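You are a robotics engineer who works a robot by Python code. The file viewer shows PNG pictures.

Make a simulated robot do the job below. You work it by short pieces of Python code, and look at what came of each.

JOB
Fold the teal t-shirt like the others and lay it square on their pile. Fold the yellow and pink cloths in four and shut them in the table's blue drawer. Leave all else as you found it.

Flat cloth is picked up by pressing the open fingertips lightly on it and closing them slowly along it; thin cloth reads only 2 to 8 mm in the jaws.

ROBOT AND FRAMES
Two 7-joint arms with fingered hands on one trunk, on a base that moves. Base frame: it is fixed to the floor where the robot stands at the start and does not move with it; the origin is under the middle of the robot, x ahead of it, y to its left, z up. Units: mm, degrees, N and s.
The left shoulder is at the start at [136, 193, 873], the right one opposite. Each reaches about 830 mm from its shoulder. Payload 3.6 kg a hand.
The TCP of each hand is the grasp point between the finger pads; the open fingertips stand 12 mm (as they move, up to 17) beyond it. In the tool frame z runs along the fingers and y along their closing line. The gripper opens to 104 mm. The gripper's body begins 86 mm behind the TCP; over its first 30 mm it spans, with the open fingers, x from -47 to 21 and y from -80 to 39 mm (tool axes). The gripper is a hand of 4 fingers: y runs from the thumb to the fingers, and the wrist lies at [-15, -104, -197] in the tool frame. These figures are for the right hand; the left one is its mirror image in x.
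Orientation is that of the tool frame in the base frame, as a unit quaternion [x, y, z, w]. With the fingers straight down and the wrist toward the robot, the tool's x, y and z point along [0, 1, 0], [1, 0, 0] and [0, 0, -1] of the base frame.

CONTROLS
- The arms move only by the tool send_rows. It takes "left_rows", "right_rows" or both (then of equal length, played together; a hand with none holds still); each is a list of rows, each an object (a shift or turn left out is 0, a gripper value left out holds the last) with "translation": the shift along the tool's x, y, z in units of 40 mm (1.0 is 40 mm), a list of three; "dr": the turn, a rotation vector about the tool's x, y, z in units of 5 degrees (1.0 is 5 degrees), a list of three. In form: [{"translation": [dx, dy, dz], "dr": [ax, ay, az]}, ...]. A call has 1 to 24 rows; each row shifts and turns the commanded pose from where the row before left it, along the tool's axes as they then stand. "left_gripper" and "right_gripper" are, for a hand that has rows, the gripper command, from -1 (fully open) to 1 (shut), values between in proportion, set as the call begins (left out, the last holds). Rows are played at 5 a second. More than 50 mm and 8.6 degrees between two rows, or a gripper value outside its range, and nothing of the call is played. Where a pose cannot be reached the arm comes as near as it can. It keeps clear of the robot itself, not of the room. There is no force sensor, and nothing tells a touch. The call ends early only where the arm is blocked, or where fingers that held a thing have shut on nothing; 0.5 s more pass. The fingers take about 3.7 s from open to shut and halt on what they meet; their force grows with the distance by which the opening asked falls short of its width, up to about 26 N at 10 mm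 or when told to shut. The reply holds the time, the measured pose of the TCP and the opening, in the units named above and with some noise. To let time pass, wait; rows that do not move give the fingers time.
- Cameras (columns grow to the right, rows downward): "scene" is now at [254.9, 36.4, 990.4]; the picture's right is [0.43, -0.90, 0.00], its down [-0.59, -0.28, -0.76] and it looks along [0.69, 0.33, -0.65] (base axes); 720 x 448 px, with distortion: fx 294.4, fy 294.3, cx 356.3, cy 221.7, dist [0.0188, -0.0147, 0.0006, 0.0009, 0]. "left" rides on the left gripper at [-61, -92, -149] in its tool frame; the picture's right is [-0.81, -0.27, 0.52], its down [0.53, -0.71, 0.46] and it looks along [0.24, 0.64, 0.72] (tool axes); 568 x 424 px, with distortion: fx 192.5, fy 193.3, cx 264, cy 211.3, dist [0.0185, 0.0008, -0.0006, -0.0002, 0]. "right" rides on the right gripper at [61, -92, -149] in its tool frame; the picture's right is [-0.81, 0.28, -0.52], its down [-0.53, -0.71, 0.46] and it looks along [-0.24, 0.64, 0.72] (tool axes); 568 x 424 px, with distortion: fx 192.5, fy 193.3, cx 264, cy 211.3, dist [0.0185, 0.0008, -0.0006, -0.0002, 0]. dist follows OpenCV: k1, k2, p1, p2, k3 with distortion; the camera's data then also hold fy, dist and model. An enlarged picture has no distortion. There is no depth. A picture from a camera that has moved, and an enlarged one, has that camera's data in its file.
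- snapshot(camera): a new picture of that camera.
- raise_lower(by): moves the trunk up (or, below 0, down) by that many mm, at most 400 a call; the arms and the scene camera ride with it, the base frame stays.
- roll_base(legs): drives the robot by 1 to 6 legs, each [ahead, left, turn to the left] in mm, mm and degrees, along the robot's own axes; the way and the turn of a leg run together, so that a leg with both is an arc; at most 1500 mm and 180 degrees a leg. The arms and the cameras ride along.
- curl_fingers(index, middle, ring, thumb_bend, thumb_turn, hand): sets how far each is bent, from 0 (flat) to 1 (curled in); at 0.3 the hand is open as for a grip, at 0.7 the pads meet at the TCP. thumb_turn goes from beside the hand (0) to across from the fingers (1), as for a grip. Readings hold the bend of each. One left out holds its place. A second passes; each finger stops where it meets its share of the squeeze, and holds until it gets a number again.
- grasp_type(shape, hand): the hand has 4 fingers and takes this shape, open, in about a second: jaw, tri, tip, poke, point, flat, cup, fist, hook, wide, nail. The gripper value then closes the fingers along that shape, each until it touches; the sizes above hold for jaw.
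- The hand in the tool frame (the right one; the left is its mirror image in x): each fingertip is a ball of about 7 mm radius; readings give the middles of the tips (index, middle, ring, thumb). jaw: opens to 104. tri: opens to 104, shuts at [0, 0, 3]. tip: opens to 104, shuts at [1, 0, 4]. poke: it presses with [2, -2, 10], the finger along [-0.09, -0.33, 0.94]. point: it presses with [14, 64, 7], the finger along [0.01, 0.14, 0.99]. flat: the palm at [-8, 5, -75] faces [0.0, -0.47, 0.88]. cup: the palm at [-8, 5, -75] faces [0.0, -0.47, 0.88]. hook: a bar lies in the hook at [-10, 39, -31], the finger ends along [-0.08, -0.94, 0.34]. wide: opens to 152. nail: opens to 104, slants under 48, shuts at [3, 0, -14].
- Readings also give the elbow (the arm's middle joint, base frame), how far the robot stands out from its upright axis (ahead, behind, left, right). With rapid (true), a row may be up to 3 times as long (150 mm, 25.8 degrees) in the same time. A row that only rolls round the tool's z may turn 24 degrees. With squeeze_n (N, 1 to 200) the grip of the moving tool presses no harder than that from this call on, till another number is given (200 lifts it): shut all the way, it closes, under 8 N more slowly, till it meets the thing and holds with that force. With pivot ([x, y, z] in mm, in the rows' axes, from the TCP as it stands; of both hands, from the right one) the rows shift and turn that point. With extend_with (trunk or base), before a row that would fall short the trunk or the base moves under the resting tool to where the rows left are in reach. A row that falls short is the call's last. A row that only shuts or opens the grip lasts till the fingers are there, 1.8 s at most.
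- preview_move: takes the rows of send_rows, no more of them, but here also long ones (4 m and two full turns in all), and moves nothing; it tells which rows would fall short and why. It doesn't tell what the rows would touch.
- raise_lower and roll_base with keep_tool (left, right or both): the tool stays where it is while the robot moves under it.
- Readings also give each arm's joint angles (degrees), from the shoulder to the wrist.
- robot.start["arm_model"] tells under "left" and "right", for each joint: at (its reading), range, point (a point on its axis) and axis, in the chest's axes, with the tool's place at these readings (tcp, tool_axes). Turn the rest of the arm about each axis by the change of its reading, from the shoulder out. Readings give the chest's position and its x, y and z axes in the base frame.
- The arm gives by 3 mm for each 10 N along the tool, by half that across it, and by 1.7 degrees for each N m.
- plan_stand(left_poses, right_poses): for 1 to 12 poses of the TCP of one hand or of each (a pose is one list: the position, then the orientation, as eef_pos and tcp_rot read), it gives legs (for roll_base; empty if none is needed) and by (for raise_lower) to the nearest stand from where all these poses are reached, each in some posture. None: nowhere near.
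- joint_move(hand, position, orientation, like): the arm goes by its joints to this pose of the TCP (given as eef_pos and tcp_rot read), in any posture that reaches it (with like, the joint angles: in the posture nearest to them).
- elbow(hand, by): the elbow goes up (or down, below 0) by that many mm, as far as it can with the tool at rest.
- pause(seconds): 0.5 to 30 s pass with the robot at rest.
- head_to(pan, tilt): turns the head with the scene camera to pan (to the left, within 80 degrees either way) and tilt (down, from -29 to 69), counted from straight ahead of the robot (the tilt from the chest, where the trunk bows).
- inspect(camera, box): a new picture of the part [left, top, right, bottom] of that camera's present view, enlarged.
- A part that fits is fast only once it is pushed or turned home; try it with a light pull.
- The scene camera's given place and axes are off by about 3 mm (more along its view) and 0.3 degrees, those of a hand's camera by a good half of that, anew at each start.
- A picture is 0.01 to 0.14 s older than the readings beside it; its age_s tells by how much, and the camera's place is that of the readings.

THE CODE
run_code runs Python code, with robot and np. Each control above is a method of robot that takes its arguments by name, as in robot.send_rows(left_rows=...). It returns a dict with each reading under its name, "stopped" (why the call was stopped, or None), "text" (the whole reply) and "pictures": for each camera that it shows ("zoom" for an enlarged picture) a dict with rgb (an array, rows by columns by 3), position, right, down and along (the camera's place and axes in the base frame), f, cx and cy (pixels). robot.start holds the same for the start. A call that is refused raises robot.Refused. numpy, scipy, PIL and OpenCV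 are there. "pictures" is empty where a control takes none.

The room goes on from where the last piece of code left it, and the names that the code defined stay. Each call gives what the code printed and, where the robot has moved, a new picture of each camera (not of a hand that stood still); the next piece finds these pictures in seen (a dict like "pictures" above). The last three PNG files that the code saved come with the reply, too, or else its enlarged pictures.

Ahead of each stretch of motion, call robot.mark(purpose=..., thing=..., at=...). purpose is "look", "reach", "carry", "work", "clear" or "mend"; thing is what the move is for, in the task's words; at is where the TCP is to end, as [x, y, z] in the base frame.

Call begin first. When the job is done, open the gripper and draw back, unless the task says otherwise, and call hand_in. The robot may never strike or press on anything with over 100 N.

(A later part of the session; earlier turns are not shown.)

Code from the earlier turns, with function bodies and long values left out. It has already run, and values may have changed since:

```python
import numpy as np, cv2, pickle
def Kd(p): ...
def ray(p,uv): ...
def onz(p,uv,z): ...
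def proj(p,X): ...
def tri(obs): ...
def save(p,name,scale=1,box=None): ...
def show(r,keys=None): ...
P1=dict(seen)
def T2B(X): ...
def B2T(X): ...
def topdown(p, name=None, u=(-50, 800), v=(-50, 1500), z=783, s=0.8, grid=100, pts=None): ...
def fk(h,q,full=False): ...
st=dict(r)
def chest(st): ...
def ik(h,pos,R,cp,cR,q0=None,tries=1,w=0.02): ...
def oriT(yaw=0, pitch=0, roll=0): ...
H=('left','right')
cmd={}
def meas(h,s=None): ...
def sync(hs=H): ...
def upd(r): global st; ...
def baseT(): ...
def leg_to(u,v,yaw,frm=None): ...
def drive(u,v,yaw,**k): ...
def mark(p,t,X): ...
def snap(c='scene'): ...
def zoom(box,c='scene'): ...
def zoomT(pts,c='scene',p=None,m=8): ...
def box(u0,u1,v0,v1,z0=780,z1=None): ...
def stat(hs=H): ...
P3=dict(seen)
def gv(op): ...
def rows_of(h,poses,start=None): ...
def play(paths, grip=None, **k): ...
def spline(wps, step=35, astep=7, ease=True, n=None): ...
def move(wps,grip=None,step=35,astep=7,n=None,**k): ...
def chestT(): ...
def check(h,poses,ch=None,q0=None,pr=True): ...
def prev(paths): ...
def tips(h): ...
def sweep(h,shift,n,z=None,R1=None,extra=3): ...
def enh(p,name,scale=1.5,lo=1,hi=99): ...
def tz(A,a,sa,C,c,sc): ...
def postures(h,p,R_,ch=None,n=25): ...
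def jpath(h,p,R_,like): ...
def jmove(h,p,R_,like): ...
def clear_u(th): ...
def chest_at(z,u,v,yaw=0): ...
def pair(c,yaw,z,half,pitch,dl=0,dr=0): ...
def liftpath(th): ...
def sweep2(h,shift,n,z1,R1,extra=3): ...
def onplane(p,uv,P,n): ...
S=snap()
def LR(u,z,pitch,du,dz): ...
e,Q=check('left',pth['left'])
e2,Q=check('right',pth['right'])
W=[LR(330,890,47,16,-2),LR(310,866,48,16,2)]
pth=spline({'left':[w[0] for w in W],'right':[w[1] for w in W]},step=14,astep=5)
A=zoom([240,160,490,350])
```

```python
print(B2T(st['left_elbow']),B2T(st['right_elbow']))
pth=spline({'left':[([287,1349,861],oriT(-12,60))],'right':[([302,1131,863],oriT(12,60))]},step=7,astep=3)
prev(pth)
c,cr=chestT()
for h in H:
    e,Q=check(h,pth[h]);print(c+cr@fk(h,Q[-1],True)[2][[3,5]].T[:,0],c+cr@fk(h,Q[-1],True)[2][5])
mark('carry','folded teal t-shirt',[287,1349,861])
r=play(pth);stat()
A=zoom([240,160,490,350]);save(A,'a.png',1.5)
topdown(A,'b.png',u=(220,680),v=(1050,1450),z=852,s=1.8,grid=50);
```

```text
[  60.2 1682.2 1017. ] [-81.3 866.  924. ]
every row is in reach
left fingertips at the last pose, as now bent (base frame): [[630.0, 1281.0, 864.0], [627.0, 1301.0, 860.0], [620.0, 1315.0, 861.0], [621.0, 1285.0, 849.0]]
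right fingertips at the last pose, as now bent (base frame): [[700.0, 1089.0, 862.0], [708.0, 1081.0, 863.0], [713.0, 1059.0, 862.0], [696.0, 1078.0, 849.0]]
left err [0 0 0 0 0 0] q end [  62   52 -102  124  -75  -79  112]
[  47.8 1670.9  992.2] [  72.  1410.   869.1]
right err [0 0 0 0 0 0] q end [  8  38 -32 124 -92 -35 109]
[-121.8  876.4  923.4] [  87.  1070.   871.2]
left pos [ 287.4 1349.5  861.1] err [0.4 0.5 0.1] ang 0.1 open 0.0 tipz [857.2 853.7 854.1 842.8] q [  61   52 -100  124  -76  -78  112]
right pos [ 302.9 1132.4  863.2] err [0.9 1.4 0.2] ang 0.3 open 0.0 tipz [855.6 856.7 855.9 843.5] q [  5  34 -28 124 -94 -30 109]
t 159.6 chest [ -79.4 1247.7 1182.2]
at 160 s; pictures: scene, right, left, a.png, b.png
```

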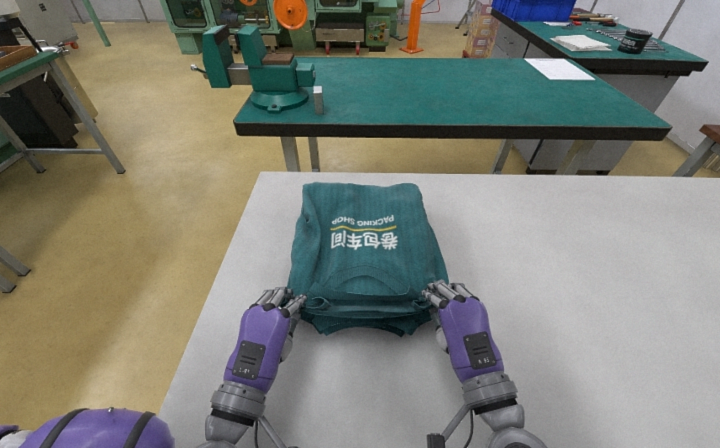

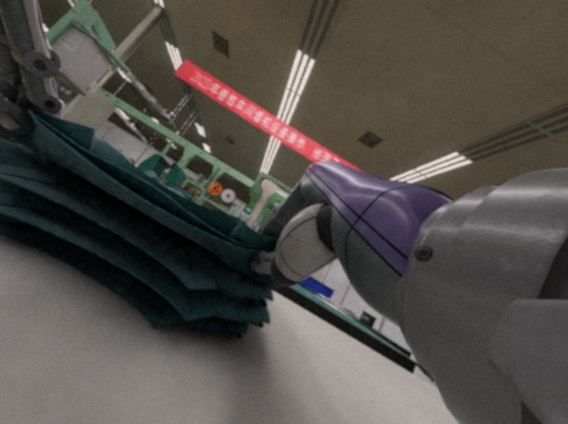

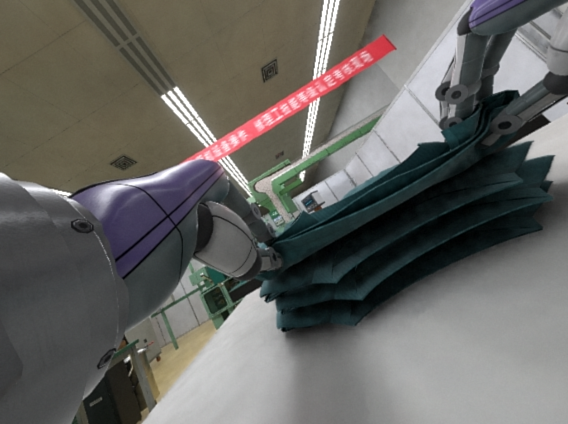

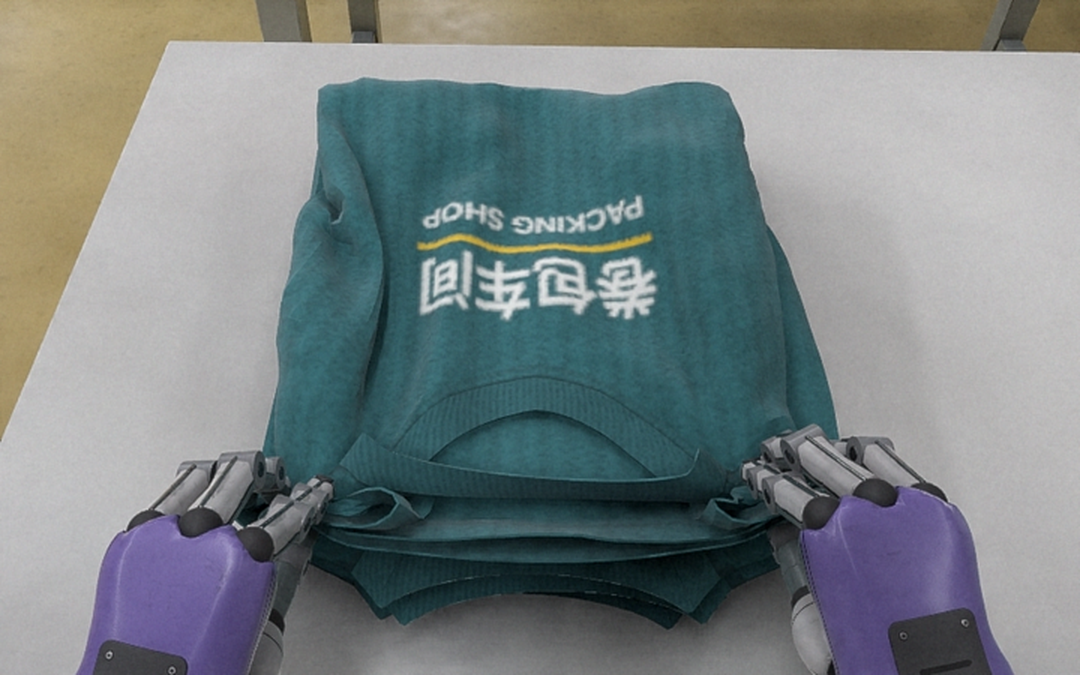

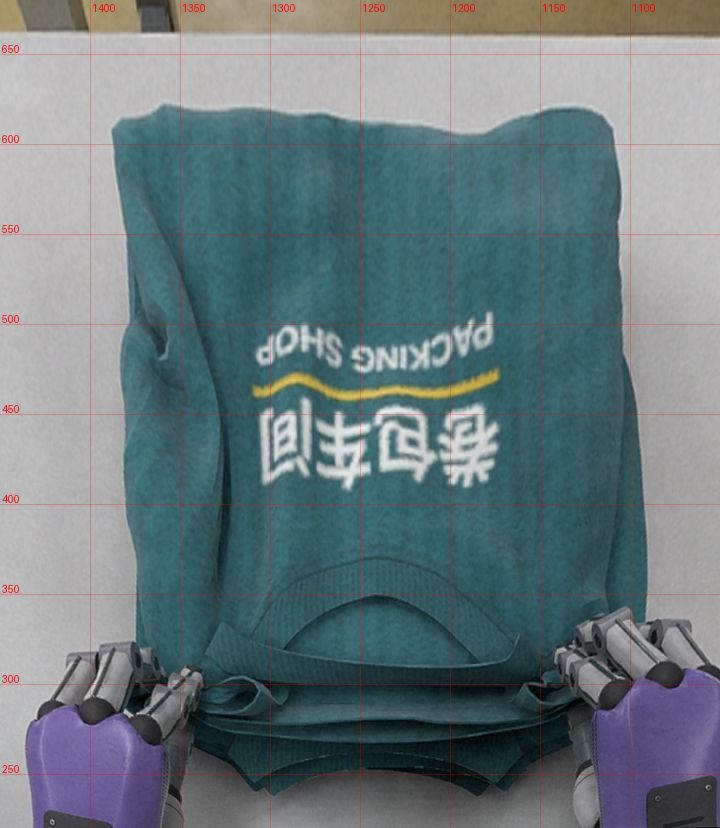

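```python
mark('clear','folded teal t-shirt',[215,1385,900])
pl,Rl=cmd['left'];pr,Rr_=cmd['right']
def rel(p,R_,s): return [(p+[-2,0,0],R_),(p+[-3,0,1],R_),(p+[-5,0,2],R_),(p+[-10,2*s,2],R_),(p+[-20,5*s,2],R_),(p+[-35,10*s,2],R_),(p+[-50,16*s,4],R_)]
r=play({'left':rel(pl,Rl,1),'right':rel(pr,Rr_,-1)},grip={'left':gv(30),'right':gv(30)})
pth=spline({'left':[([225,1400,900],oriT(-25,40))],'right':[([240,1080,900],oriT(25,40))]},step=20,astep=6)
prev(pth);r=play(pth);stat()
A=zoom([240,160,490,350]);save(A,'a.png',1.5)
topdown(A,'b.png',u=(220,680),v=(1050,1450),z=852,s=1.8,grid=50);
```

```text
left hand would fall short: row 5, 6 (row 5: joint 4 at its end (1 is at the shoulder); short by 8.0 mm and 4.0 degrees; the last pose is in reach with the trunk moved by 50.0 mm; with extend_with the robot looks for a place from which the rows are in reach)
right hand would fall short: row 6 (row 6: joint 4 at its end (1 is at the shoulder); short by 5.0 mm and 2.0 degrees; the last pose is in reach with the trunk moved by 50.0 mm; with extend_with the robot looks for a place from which the rows are in reach)
left fingertips at the last pose, as now bent (base frame): [[568.0, 1310.0, 911.0], [570.0, 1327.0, 911.0], [570.0, 1343.0, 915.0], [533.0, 1321.0, 883.0]]
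right fingertips at the last pose, as now bent (base frame): [[664.0, 1034.0, 911.0], [675.0, 1021.0, 911.0], [685.0, 1007.0, 914.0], [641.0, 1005.0, 882.0]]
left pos [ 228.1 1392.6  890.3] err [ 3.1 -7.4 -9.7] ang 5.8 open 31.7 tipz [897.3 896.2 899.4 865.1] q [  66   76 -104  144  -67  -60  111]
right pos [ 241.8 1082.9  895.8] err [ 1.8  2.9 -4.2] ang 2.2 open 30.4 tipz [900.1 900.7 903.6 871.8] q [-13  68 -11 144 -55 -30  97]
t 163.0 chest [ -79.8 1247.7 1182.5]
at 163 s; pictures: scene, right, left, a.png, b.png
```

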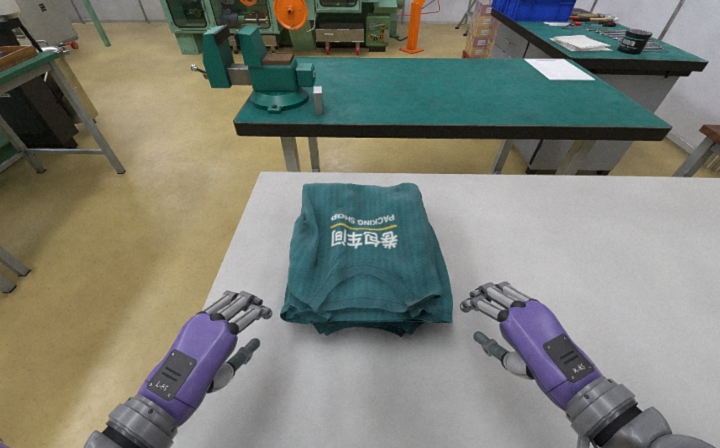

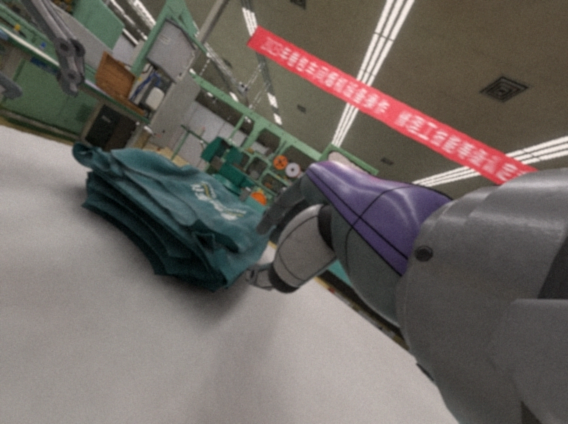

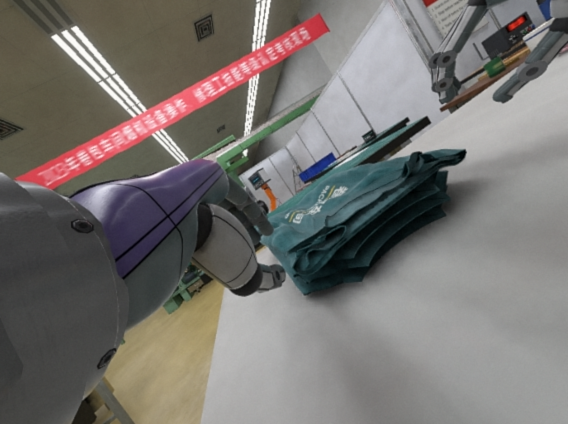

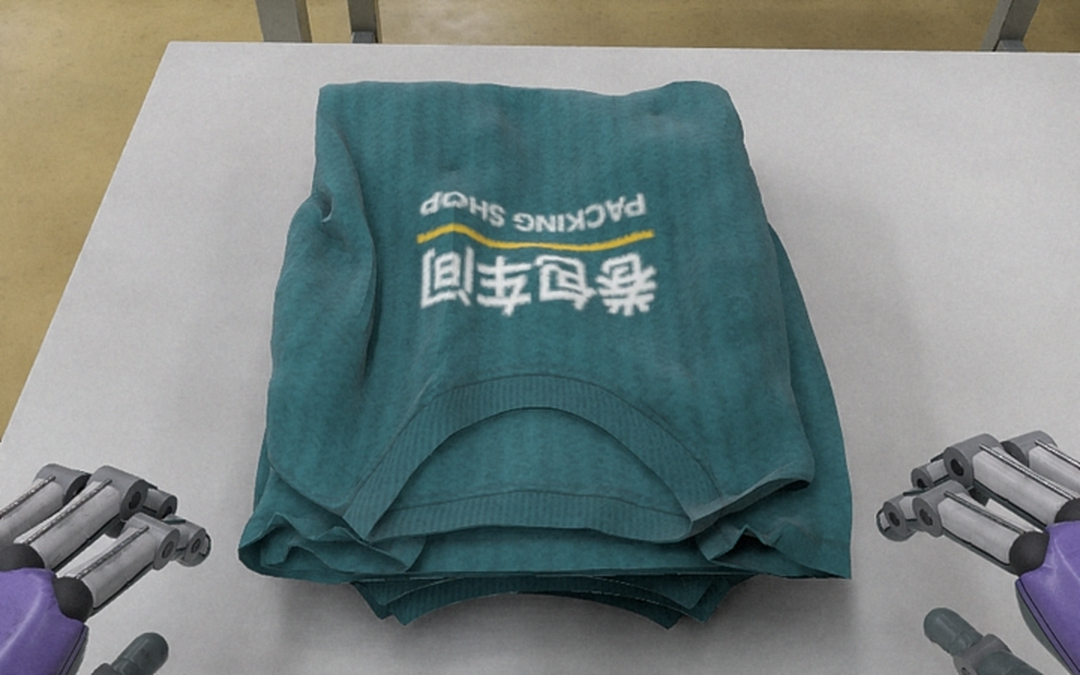

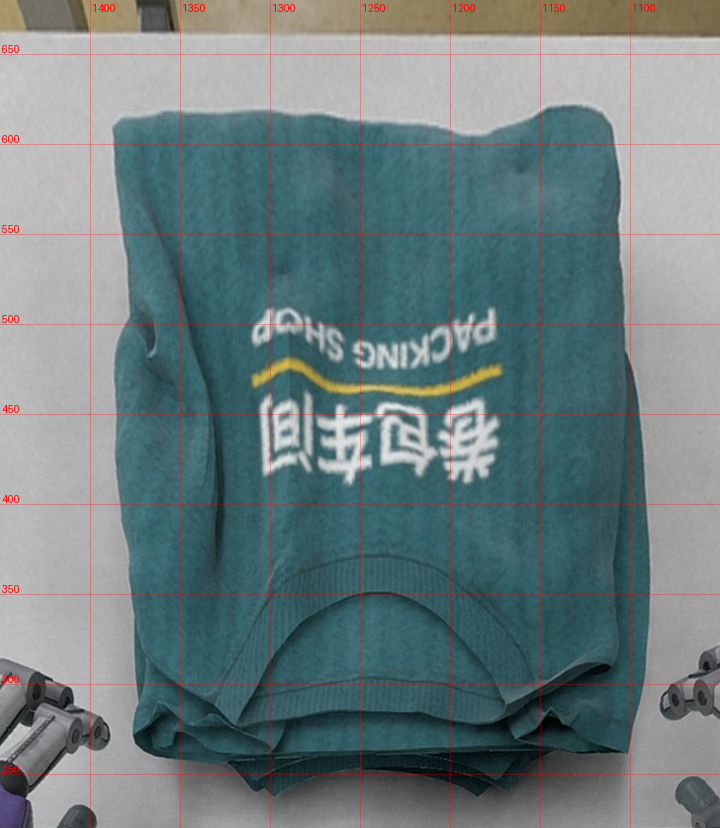

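```python
SHIRT_DONE=snap()
mark('reach','yellow cloth',[30,370,890])
r=drive(-335,225,0);stat()
S=snap();A=zoomT(box(20,680,0,340,780,840),p=S);save(A,'a.png',1.3)
topdown(A,'b.png',u=(0,700),v=(-20,360),z=784,s=1.4,grid=50);
```

```text
base [-341.2  214.7   -0.9]
left pos [ 20.9 352.3 890.1] err [0. 0. 0.] ang 0.0 open 31.7 tipz [897.  896.  899.2 864.9] q [  66   76 -104  144  -67  -60  111]
right pos [ 26.5  42.5 895.5] err [0. 0. 0.] ang 0.0 open 30.4 tipz [899.7 900.4 903.2 871.5] q [-13  68 -11 144 -55 -30  97]
t 172.4 chest [-290.9  216.  1182.5]
at 172 s; pictures: scene, right, left, a.png, b.png
```

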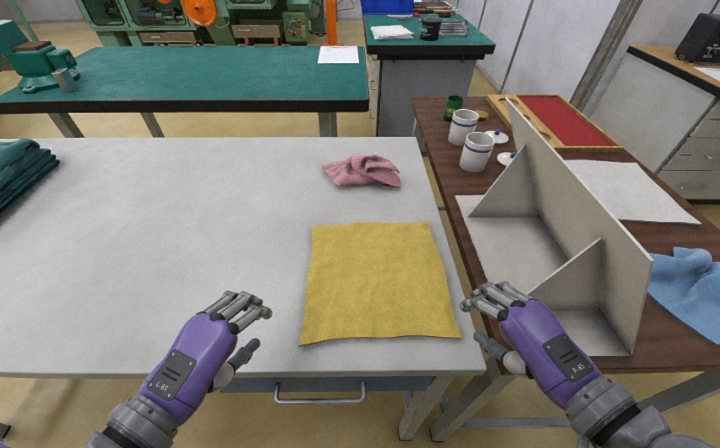

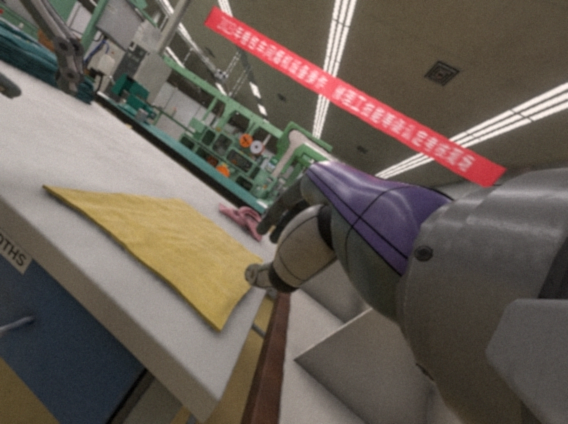

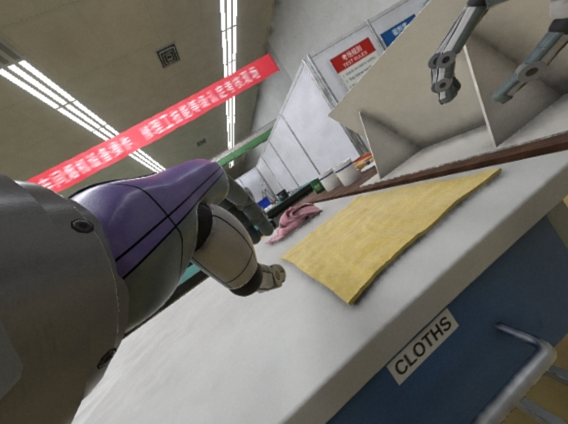

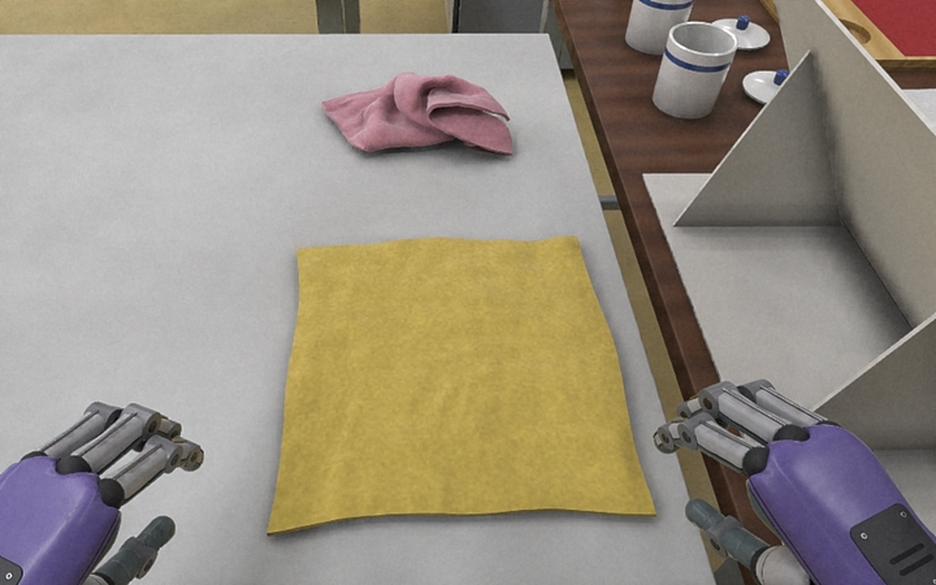

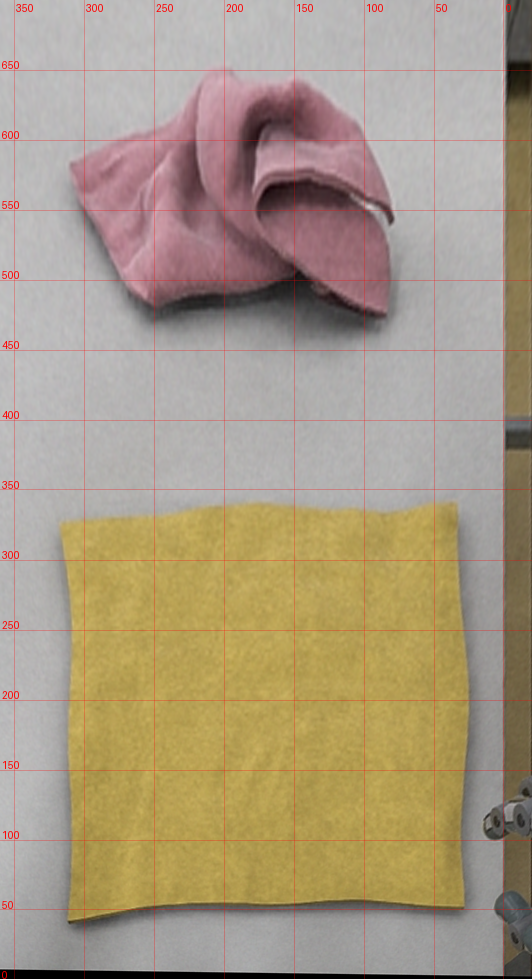

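```python
S=snap();Lc=snap('left');Rc=snap('right');S1=P1['scene']
for obs in ([(S,(653,260)),(S1,(659,195))],[(S,(601,238)),(S1,(633,160))],[(S,(631,354)),(S1,(655,263))],[(S,(505,97)),(S1,(587,66))],[(S,(468,217)),(S1,(536,166))],
            [(S,(300,345)),(Lc,(351,302)),(Rc,(43,186))],[(S,(461,337)),(Lc,(500,168)),(Rc,(221,329))],[(S,(312,226)),(Lc,(282,257))]):
    X,e=tri(obs);print(B2T(X),np.round(np.abs(e).max(),1))
RL=oriT(0,-5);RR=oriT(0,-5)
pth=spline({'left':[([200,315,885],oriT(-10,15)),([327,292,830],RL),([327,292,812],RL)],'right':[([200,55,885],oriT(10,15)),([336,58,830],RR),([336,58,812],RR)]})
prev(pth)
c,cr=chestT()
for h in H:
    e,Q=check(h,pth[h]);print(c+cr@fk(h,Q[-1],True)[2][3],c+cr@fk(h,Q[-1],True)[2][5])
```

```text
[ 103.9 -229.5  917.8] 14.4
[ 112.2 -136.9  972.6] 4.2
[  18.7 -246.6  788.6] 0.3
[ 465.8 -113.3 1033.7] 0.3
[353.2 -68.8 784.3] 0.2
[ 39.9 308.4 786. ] 2.3
[ 51.8  28.  785. ] 3.3
[330.  313.5 780.3] 0.7
every row is in reach
left fingertips at the last pose, as now bent (base frame): [[982.0, 285.0, 806.0], [976.0, 301.0, 806.0], [973.0, 316.0, 810.0], [936.0, 278.0, 811.0]]
right fingertips at the last pose, as now bent (base frame): [[1052.0, 74.0, 807.0], [1057.0, 58.0, 807.0], [1062.0, 41.0, 811.0], [1011.0, 56.0, 812.0]]
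left err [9 5 0 0 0 0 0 0 0 0 0 0] q end [ 97  20 -83  63  48 -59  53]
[  16.5  482.9 1071. ] [ 240.1  306.9 1017.6]
right err [7 1 0 0 0 0 0 0 0 0 0 0] q end [ 83  20 -49  60  33 -66  29]
[ -19.7  -64.3 1015.7] [ 249.2   42.9 1017.5]
at 172 s; pictures: scene
```

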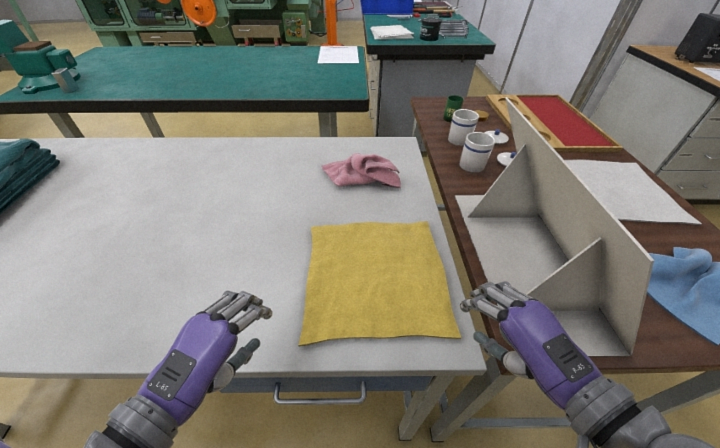

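```python
for z in (980,1030,1060): print(z,B2T(onz(S,[(653,260),(505,97),(601,238),(527,143)],z)).round())
for nm,p in (('P1',P1['scene']),('P3',P3['scene'])):
    print(nm,proj(p,T2B([[35,-125,1030],[466,-113,1034],[19,-247,789]])))
save(P1['scene'],'a.png',3,(500,50,720,290))
Dz=zoom([440,80,680,370])
save(Dz,'b.png',1.6)
```

```text
980 [[  69. -182.  980.]
 [ 596. -180.  980.]
 [ 108. -136.  980.]
 [ 368. -141.  980.]]
1030 [[  31. -119. 1030.]
 [ 474. -117. 1030.]
 [  64.  -80. 1030.]
 [ 282.  -84. 1030.]]
1060 [[   8.  -81. 1060.]
 [ 401.  -79. 1060.]
 [  38.  -47. 1060.]
 [ 231.  -50. 1060.]]
P1 [[669.7 153.7]
 [586.6  66. ]
 [655.  262.8]]
P3 [[683.2 256.4]
 [733.2 112.1]
 [834.5 360.8]]
at 172 s; pictures: a.png, b.png
```

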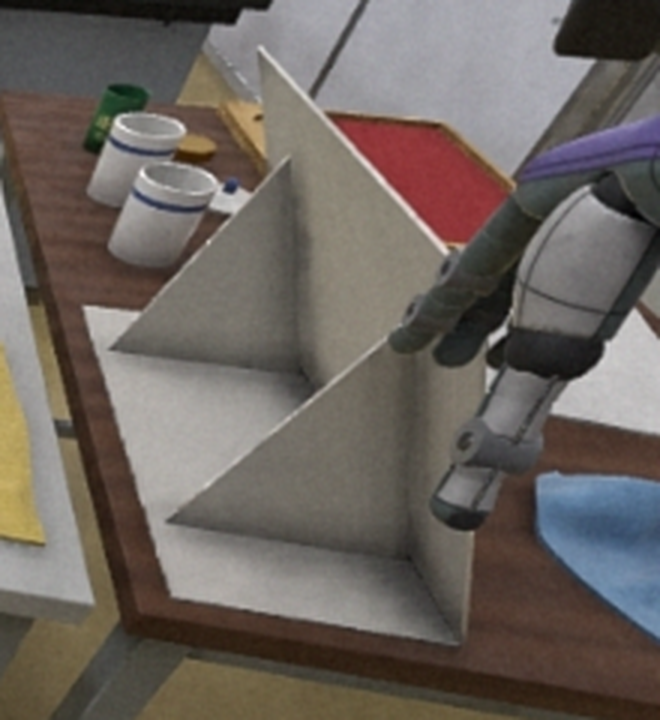

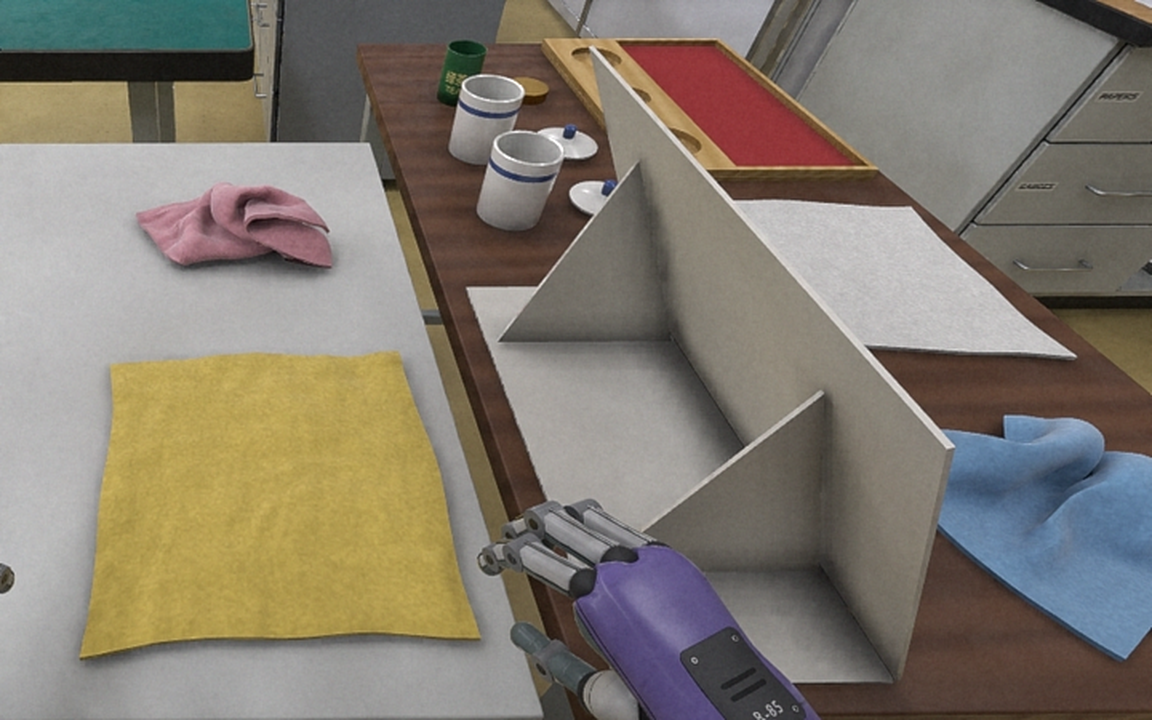

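```python
mark('reach','yellow cloth',[100,410,890])
r=drive(-300,365,-15);stat()
RL=oriT(-5,-5);RR=oriT(0,-5)
pth=spline({'left':[([210,340,885],oriT(-15,15)),([327,292,832],RL),([327,292,812],RL)],'right':[([200,80,885],oriT(3,15)),([336,58,832],RR),([336,58,812],RR)]})
prev(pth)
c,cr=chestT()
def armpts(h,q):
    p=fk(h,q,True)[2];return c+cr@p[3],c+cr@p[5]
for h in H:
    e,Q=check(h,pth[h]);print(*armpts(h,Q[-1]))
```

```text
base [-301.4  363.   -15. ]
left pos [ 83.7 410.4 890.1] err [0. 0. 0.] ang 0.0 open 31.7 tipz [897.  896.  899.2 865. ] q [  66   76 -104  144  -67  -60  111]
right pos [ 15.  108.3 895.6] err [0. 0. 0.] ang 0.0 open 30.4 tipz [899.9 900.5 903.3 871.6] q [-13  67 -11 144 -55 -30  97]
t 174.2 chest [-251.6  353.  1182.5]
left hand would fall short: row 1, 2, 3, 4, 5 (row 1: joint 4 at its end (1 is at the shoulder); short by 6.0 mm and 2.0 degrees; another posture of the arm reaches the last pose; with extend_with the robot looks for a place from which the rows are in reach)
left fingertips at the last pose, as now bent (base frame): [[982.0, 282.0, 806.0], [977.0, 299.0, 807.0], [976.0, 315.0, 810.0], [936.0, 279.0, 811.0]]
right fingertips at the last pose, as now bent (base frame): [[1052.0, 73.0, 806.0], [1057.0, 57.0, 806.0], [1062.0, 41.0, 810.0], [1011.0, 55.0, 811.0]]
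left err [12 16 11  0  0  0  0  0  0  0  0  0] q end [ 84  22 -65  77  30 -76  60]
[  86.3  558.7 1019. ] [ 241.7  314.5 1017.6]
right err [5 0 0 0 0 0 0 0 0 0 0 0] q end [ 88  18 -54  51  47 -58  10]
[ -38.8   21.6 1036.9] [ 249.2   42.9 1017.6]
at 174 s; pictures: scene, right, left
```

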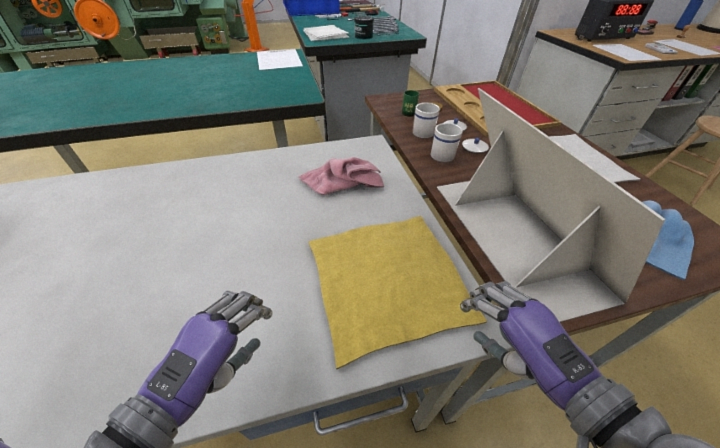

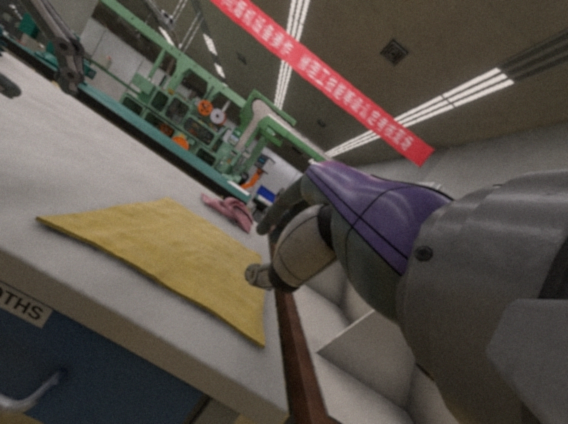

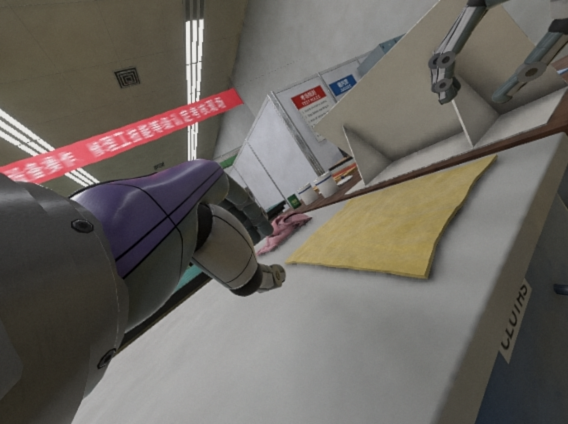

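```python
Rl0=cmd['left'][1];Rr0=cmd['right'][1]
pth=spline({'left':[([135,385,880],Rl0),([235,335,865],oriT(-20,15)),([327,292,828],RL),([327,292,812],RL)],'right':[([70,95,885],Rr0),([210,75,868],oriT(3,15)),([336,58,828],RR),([336,58,812],RR)]})
prev(pth)
for h in H: e,Q=check(h,pth[h])
check('left',[([190,290,890],oriT(-15,15)),([120,290,860],oriT(-22,28)),([55,290,806],oriT(-25,35)),([20,300,815],oriT(-25,35))]);
check('right',[([195,55,890],oriT(0,15)),([125,55,860],oriT(0,28)),([62,55,806],oriT(0,35)),([25,55,815],oriT(0,35))]);
if check('left',pth['left'],pr=False)[0].max()<4:
    mark('reach','yellow cloth',[327,292,812])
    r=play(pth,grip={'left':gv(40),'right':gv(40)});stat();print(B2T(st['right_elbow']))
    ZR=zoom([190,150,340,330],'right');ZL=zoom([210,150,360,330],'left')
```

```text
every row is in reach
left fingertips at the last pose, as now bent (base frame): [[982.0, 282.0, 806.0], [977.0, 299.0, 807.0], [975.0, 315.0, 810.0], [936.0, 279.0, 811.0]]
right fingertips at the last pose, as now bent (base frame): [[1052.0, 73.0, 806.0], [1057.0, 57.0, 806.0], [1062.0, 41.0, 810.0], [1011.0, 55.0, 811.0]]
left err [0 0 0 0 0 0 0 0 0 0 0 0 0] q end [ 98  25 -88  77  43 -68  72]
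right err [0 0 0 0 0 0 0 0 0 0 0 0 0] q end [ 90  19 -59  51  51 -56  12]
left err [0 0 0 0] q end [  66   33 -114  133  -49 -100   94]
right err [0 0 0 0] q end [-11  39  -1 131  -6 -17  38]
left pos [326.9 291.8 812.1] err [-0.1 -0.2  0.1] ang 0.3 open 39.8 tipz [798.8 798.8 802.9 804.1] q [ 97  25 -86  77  42 -68  71]
right pos [335.5  57.5 811.9] err [-0.5 -0.5 -0.1] ang 0.2 open 39.2 tipz [798.5 798.6 802.7 804.1] q [ 90  19 -61  50  52 -56  13]
t 177.3 chest [-252.2  351.6 1182.2]
[ -37.3   14.2 1045.9]
at 177 s; pictures: scene, right, left, 234_zoom.png, 235_zoom.png
```

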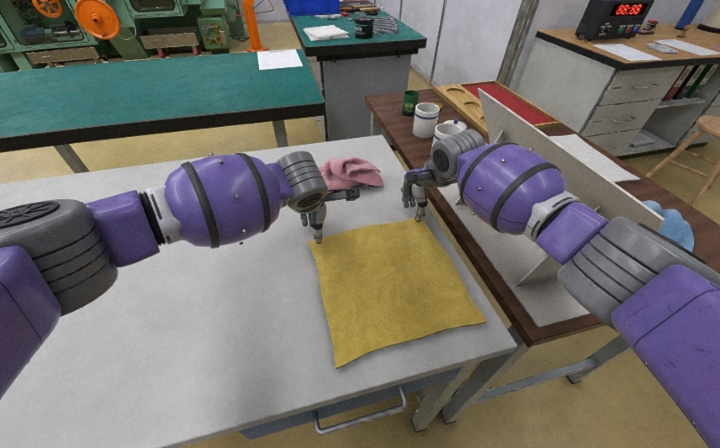

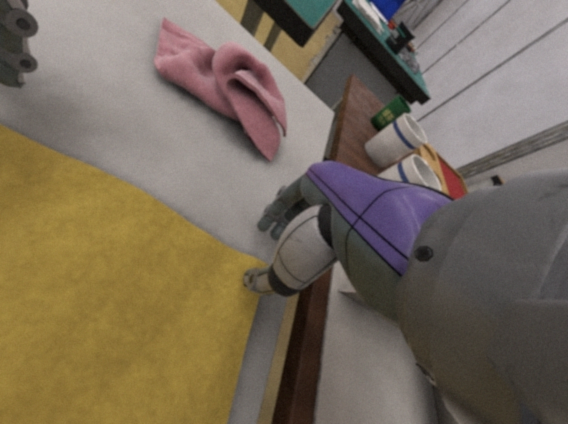

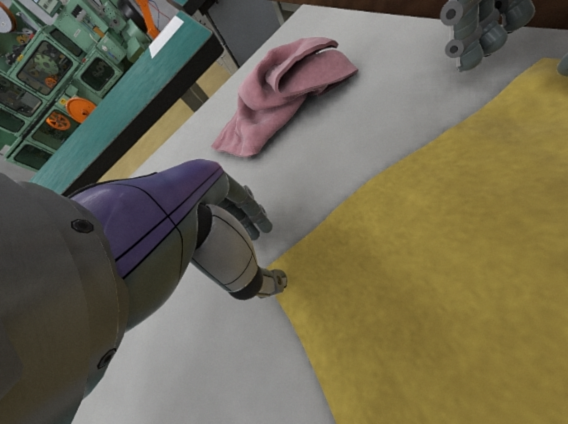

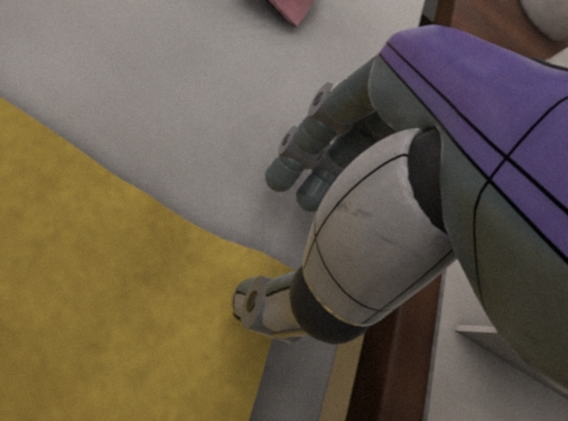

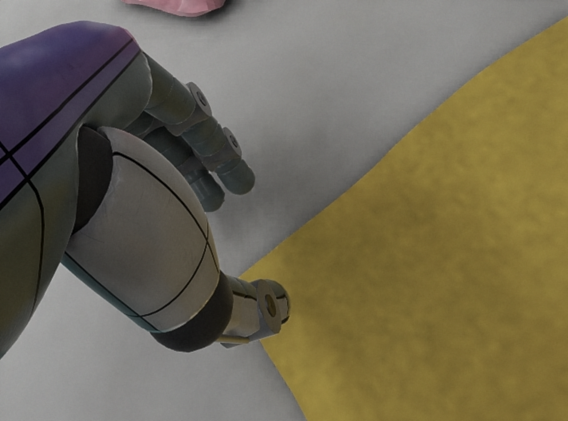

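```python
print(B2T(onz(snap('left'),[(270,264),(320,226)],785)),B2T(onz(snap('right'),[(266,262),(232,249)],785)))
r=move({'left':[([326,292,791],RL)],'right':[([335,56,791],RR)]},step=12)
stat()
mark('work','yellow cloth',[250,293,860])
r=play({'left':sweep2('left',-17,6,790.5,oriT(-5,-8)),'right':sweep2('right',-17,6,790.5,oriT(0,-8))},grip={'left':1,'right':1},squeeze_n=14)
stat(); print(tips('left').ravel(),tips('right').ravel())
r=move({'left':[([297,293,818],oriT(-6,-3)),([255,292,860],oriT(-10,6))],'right':[([306,55,818],oriT(0,-3)),([265,53,860],oriT(0,6))]},step=22)
stat(); print(tips('left').ravel(),tips('right').ravel())
A=zoom([270,170,520,380])
```

```text
[[324.8 305.2 785. ]
 [327.4 239.8 785. ]] [[338.1  36.  785. ]
 [331.7  76.4 785. ]]
left pos [325.8 291.5 793.6] err [-0.2 -0.5  2.6] ang 0.5 open 39.8 tipz [779.9 780.4 784.5 785.5] q [ 96  24 -88  76  41 -66  72]
right pos [335.6  55.7 793.9] err [ 0.6 -0.3  2.9] ang 0.4 open 39.4 tipz [780.7 780.8 784.9 785.9] q [ 89  18 -61  47  52 -53  11]
t 178.2 chest [-253.1  352.  1182.1]
left pos [309.  292.4 793.3] err [-0.  -1.   2.8] ang 0.3 open 0.0 tipz [781.1 780.7 785.5 785. ] q [ 96  25 -88  78  44 -68  72]
right pos [318.5  55.6 792.9] err [ 0.5 -0.4  2.4] ang 0.2 open 0.0 tipz [781.4 781.2 786.9 784.7] q [ 89  20 -63  51  53 -56  13]
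t 180.5 chest [-252.8  351.8 1182.6]
[ -6.2   4.1   4.7  11.1   2.8   5.2  27.3   0.7   0.6  -1.1 -12.9   3.1] [  6.2   3.    4.1 -10.7   3.8   4.2 -27.7   0.   -1.    1.1 -11.3   2.8]
left pos [254.  291.4 860.8] err [-1.  -0.6  0.8] ang 0.4 open 0.0 tipz [851.2 848.5 853.3 850.2] q [ 98  34 -90 108  28 -79  86]
right pos [263.9  52.  860.5] err [-1.1 -1.   0.5] ang 0.3 open 0.5 tipz [849.9 850.1 854.5 852.5] q [ 82  41 -60  92  41 -57  34]
t 182.3 chest [-252.   351.6 1181.7]
[-5.3 -1.8  2.4 12.   2.1  5.6 27.3  0.7  0.6  0.2 -9.8  2.6] [  5.9   3.4   3.9 -11.6   2.7   3.7 -27.4   4.2  -0.5   0.   -6.1   0.4]
at 182 s; pictures: scene, right, left, 242_zoom.png
```

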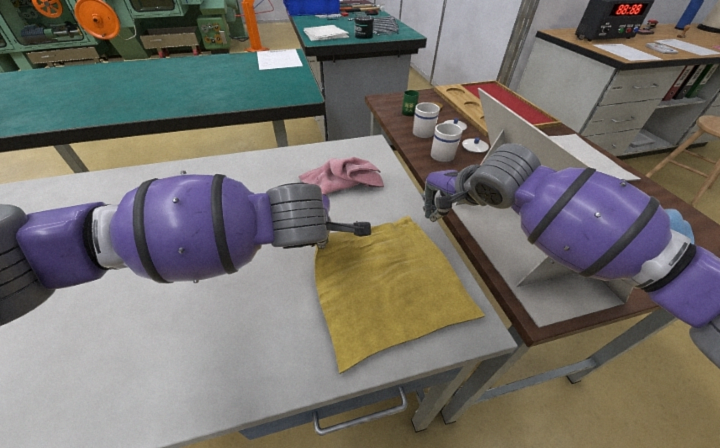

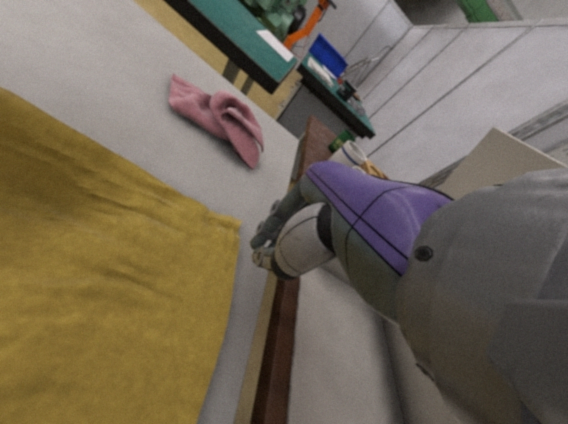

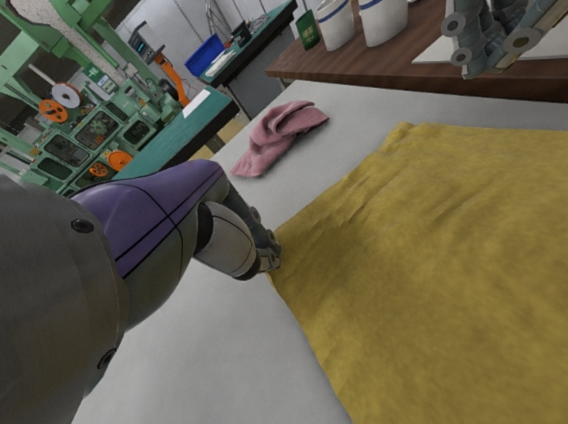

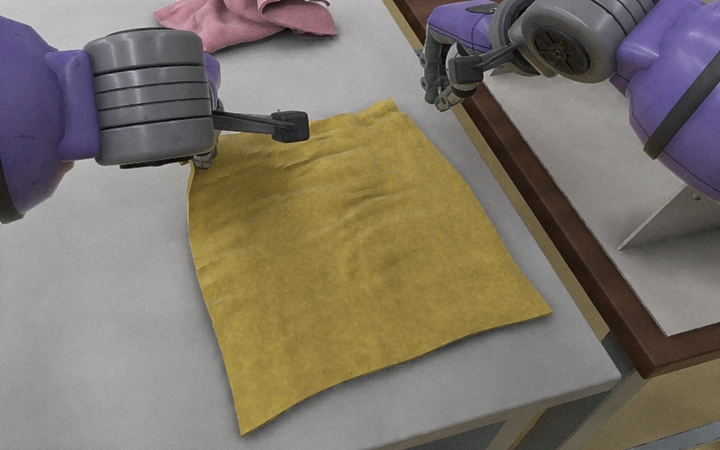

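```python
S=snap();Rc=snap('right');Lc=snap('left')
B=zoom([150,160,290,300],'right');C=zoom([350,100,450,180],'left')
save(B,'a.png');save(C,'b.png')
for obs in ([(S,(409,215)),(Rc,(240,223)),(Lc,(404,122))],[(S,(485,317)),(Rc,(190,460))]):
    X,e=tri(obs);print(B2T(X),np.round(np.abs(e).max(),1))
topdown(A,'c.png',u=(0,400),v=(-20,360),z=785,s=1.8,grid=50);
```

```text
[332.7  66.  796.5] 1.7
[109.4 -36.  656.5] 7.6
at 182 s; pictures: a.png, b.png, c.png
```

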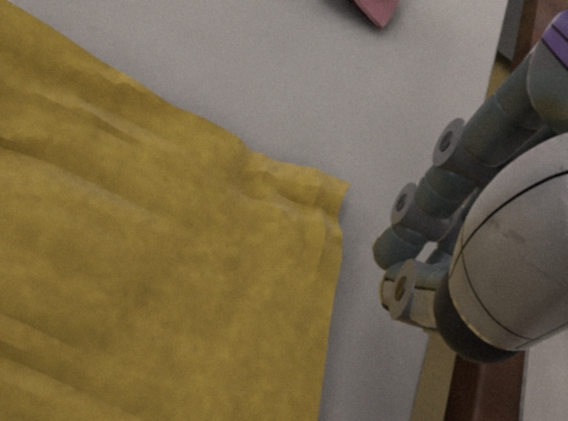

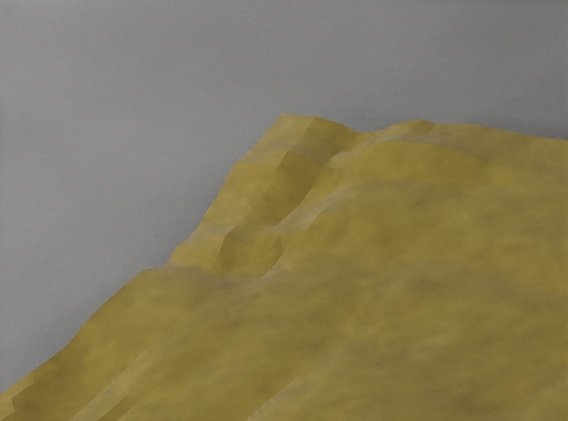

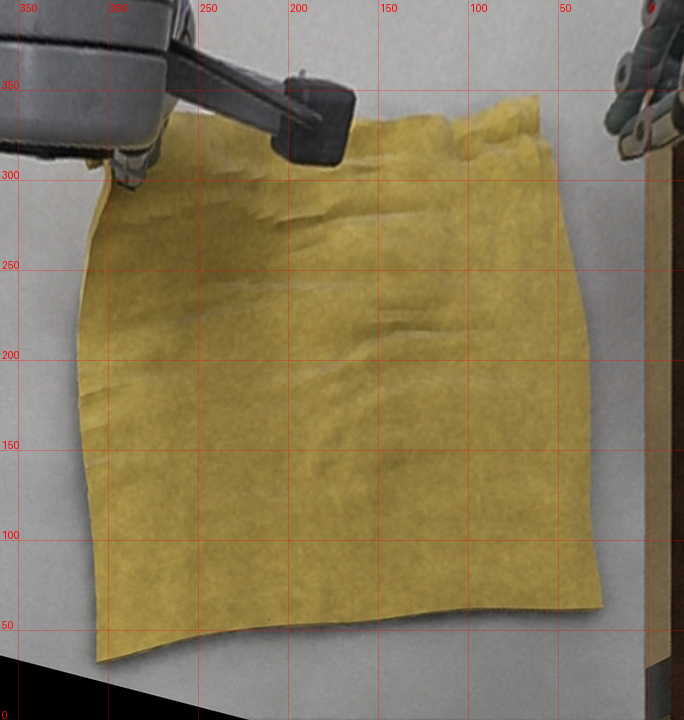

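```python
mark('mend','yellow cloth',[331,86,791])
RR=oriT(0,-4)
r=move({'right':[([295,70,850],oriT(0,2)),([325,84,828],RR),([331,86,808],RR),([331,86,791],RR)]},grip={'right':gv(52)},step=16)
stat(['right'])
r=play({'right':sweep2('right',-21,8,790.5,oriT(0,-6))},grip={'right':1},squeeze_n=24)
stat(['right']); print(tips('right').ravel())
r=move({'right':[([300,84,818],oriT(0,-2)),([268,78,858],oriT(0,6))]},step=20)
stat(); print(tips('left').ravel(),tips('right').ravel())
A=zoom([270,170,520,380]);ZR=zoom([170,150,340,330],'right')
```

```text
right pos [331.4  85.6 793.8] err [ 0.4 -0.4  2.8] ang 0.6 open 50.4 tipz [780.2 780.8 784.  786.5] q [ 88  19 -63  55  48 -54  19]
t 184.5 chest [-252.9  351.9 1181.9]
right pos [310.5  85.8 793.4] err [ 0.5 -0.2  2.9] ang 0.2 open 0.0 tipz [780.6 781.  785.3 782.2] q [ 86  22 -63  61  47 -58  22]
t 187.2 chest [-252.7  351.9 1181.8]
[  6.7   5.6   5.3 -11.3   4.    5.  -26.7  -1.1   1.2   0.1  -9.7   5.2]
left pos [254.4 291.5 860.3] err [-0.6 -0.5  0.3] ang 0.4 open 0.0 tipz [850.3 848.  852.8 849.7] q [ 98  34 -90 108  28 -79  86]
right pos [267.2  77.6 858. ] err [-0.8 -0.4 -0. ] ang 0.3 open 0.0 tipz [846.7 847.7 849.8 846.5] q [ 81  38 -60  93  38 -59  37]
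t 188.8 chest [-252.4  351.7 1183.2]
[-5.7 -2.3  2.8 11.8  2.7  5.6 27.3  0.7  0.6  0.6 -9.2  2.6] [  7.5   7.7   5.1 -15.4   2.8   3.7 -26.7  -1.1   1.2   1.   -7.6   3.7]
at 189 s; pictures: scene, right, 252_zoom.png, 253_zoom.png
```

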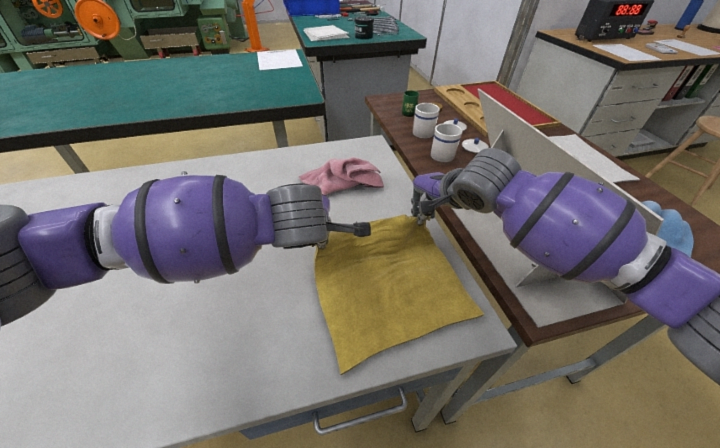

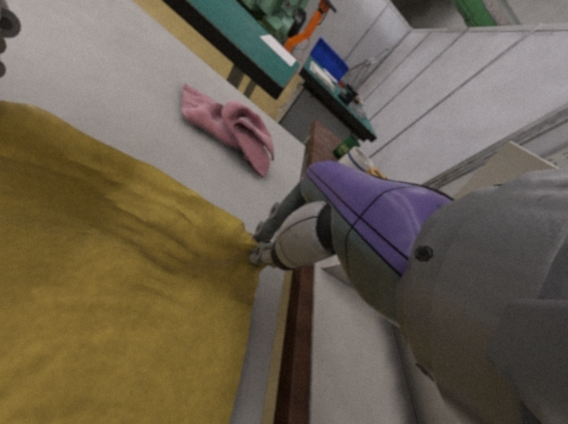

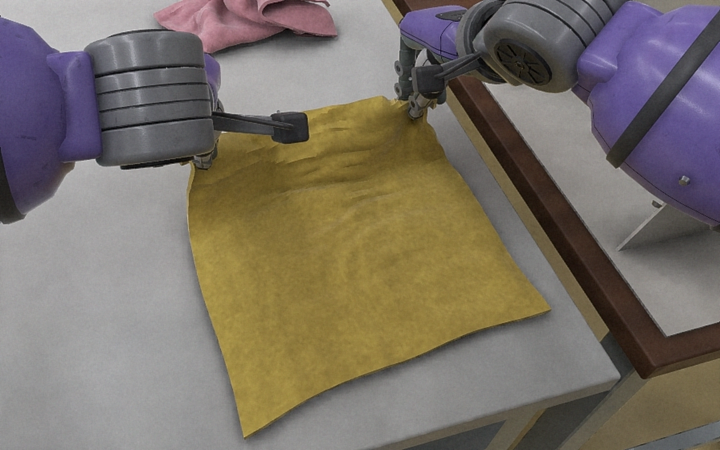

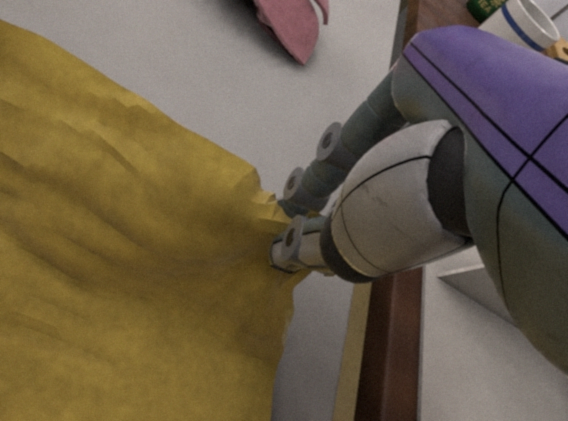

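```python
mark('work','yellow cloth',[52,289,808])
pth=spline({'left':[([182,290,892],oriT(-15,16)),([110,289,862],oriT(-20,27)),([52,289,808],oriT(-22,33))],'right':[([198,60,888],oriT(0,16)),([132,54,860],oriT(0,27)),([80,52,808],oriT(0,33))]},step=22)
prev(pth);r=play(pth,squeeze_n=24)
stat(); print(tips('left').ravel(),tips('right').ravel())
A=zoom([270,200,520,400]);save(A,'a.png');topdown(A,'c.png',u=(0,300),v=(-20,360),z=788,s=2,grid=50);
```

```text
every row is in reach
left fingertips at the last pose, as now bent (base frame): [[695.0, 197.0, 805.0], [702.0, 215.0, 806.0], [698.0, 230.0, 808.0], [690.0, 204.0, 801.0]]
right fingertips at the last pose, as now bent (base frame): [[795.0, -7.0, 808.0], [797.0, -29.0, 806.0], [796.0, -42.0, 807.0], [784.0, -17.0, 800.0]]
left pos [ 51.8 288.3 808.3] err [-0.2 -0.7  0.3] ang 0.4 open 0.0 tipz [799.2 797.4 801.2 796. ] q [  73   30 -114  130  -38 -102   99]
right pos [ 78.6  51.  808.1] err [-1.4 -1.   0.1] ang 0.2 open 0.0 tipz [799.9 799.6 799.6 794. ] q [ 24  66 -42 125 -38 -35  92]
t 191.9 chest [-252.2  351.6 1182.3]
[-5.9  1.   3.1 11.3  3.3  6.8 27.3  0.7  0.6 -1.4 -5.9  2.5] [  8.3   7.9   6.5 -15.4   2.8   3.7 -26.7  -1.1   1.2   1.6  -6.3   4.4]
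at 192 s; pictures: scene, right, left, a.png, c.png
```

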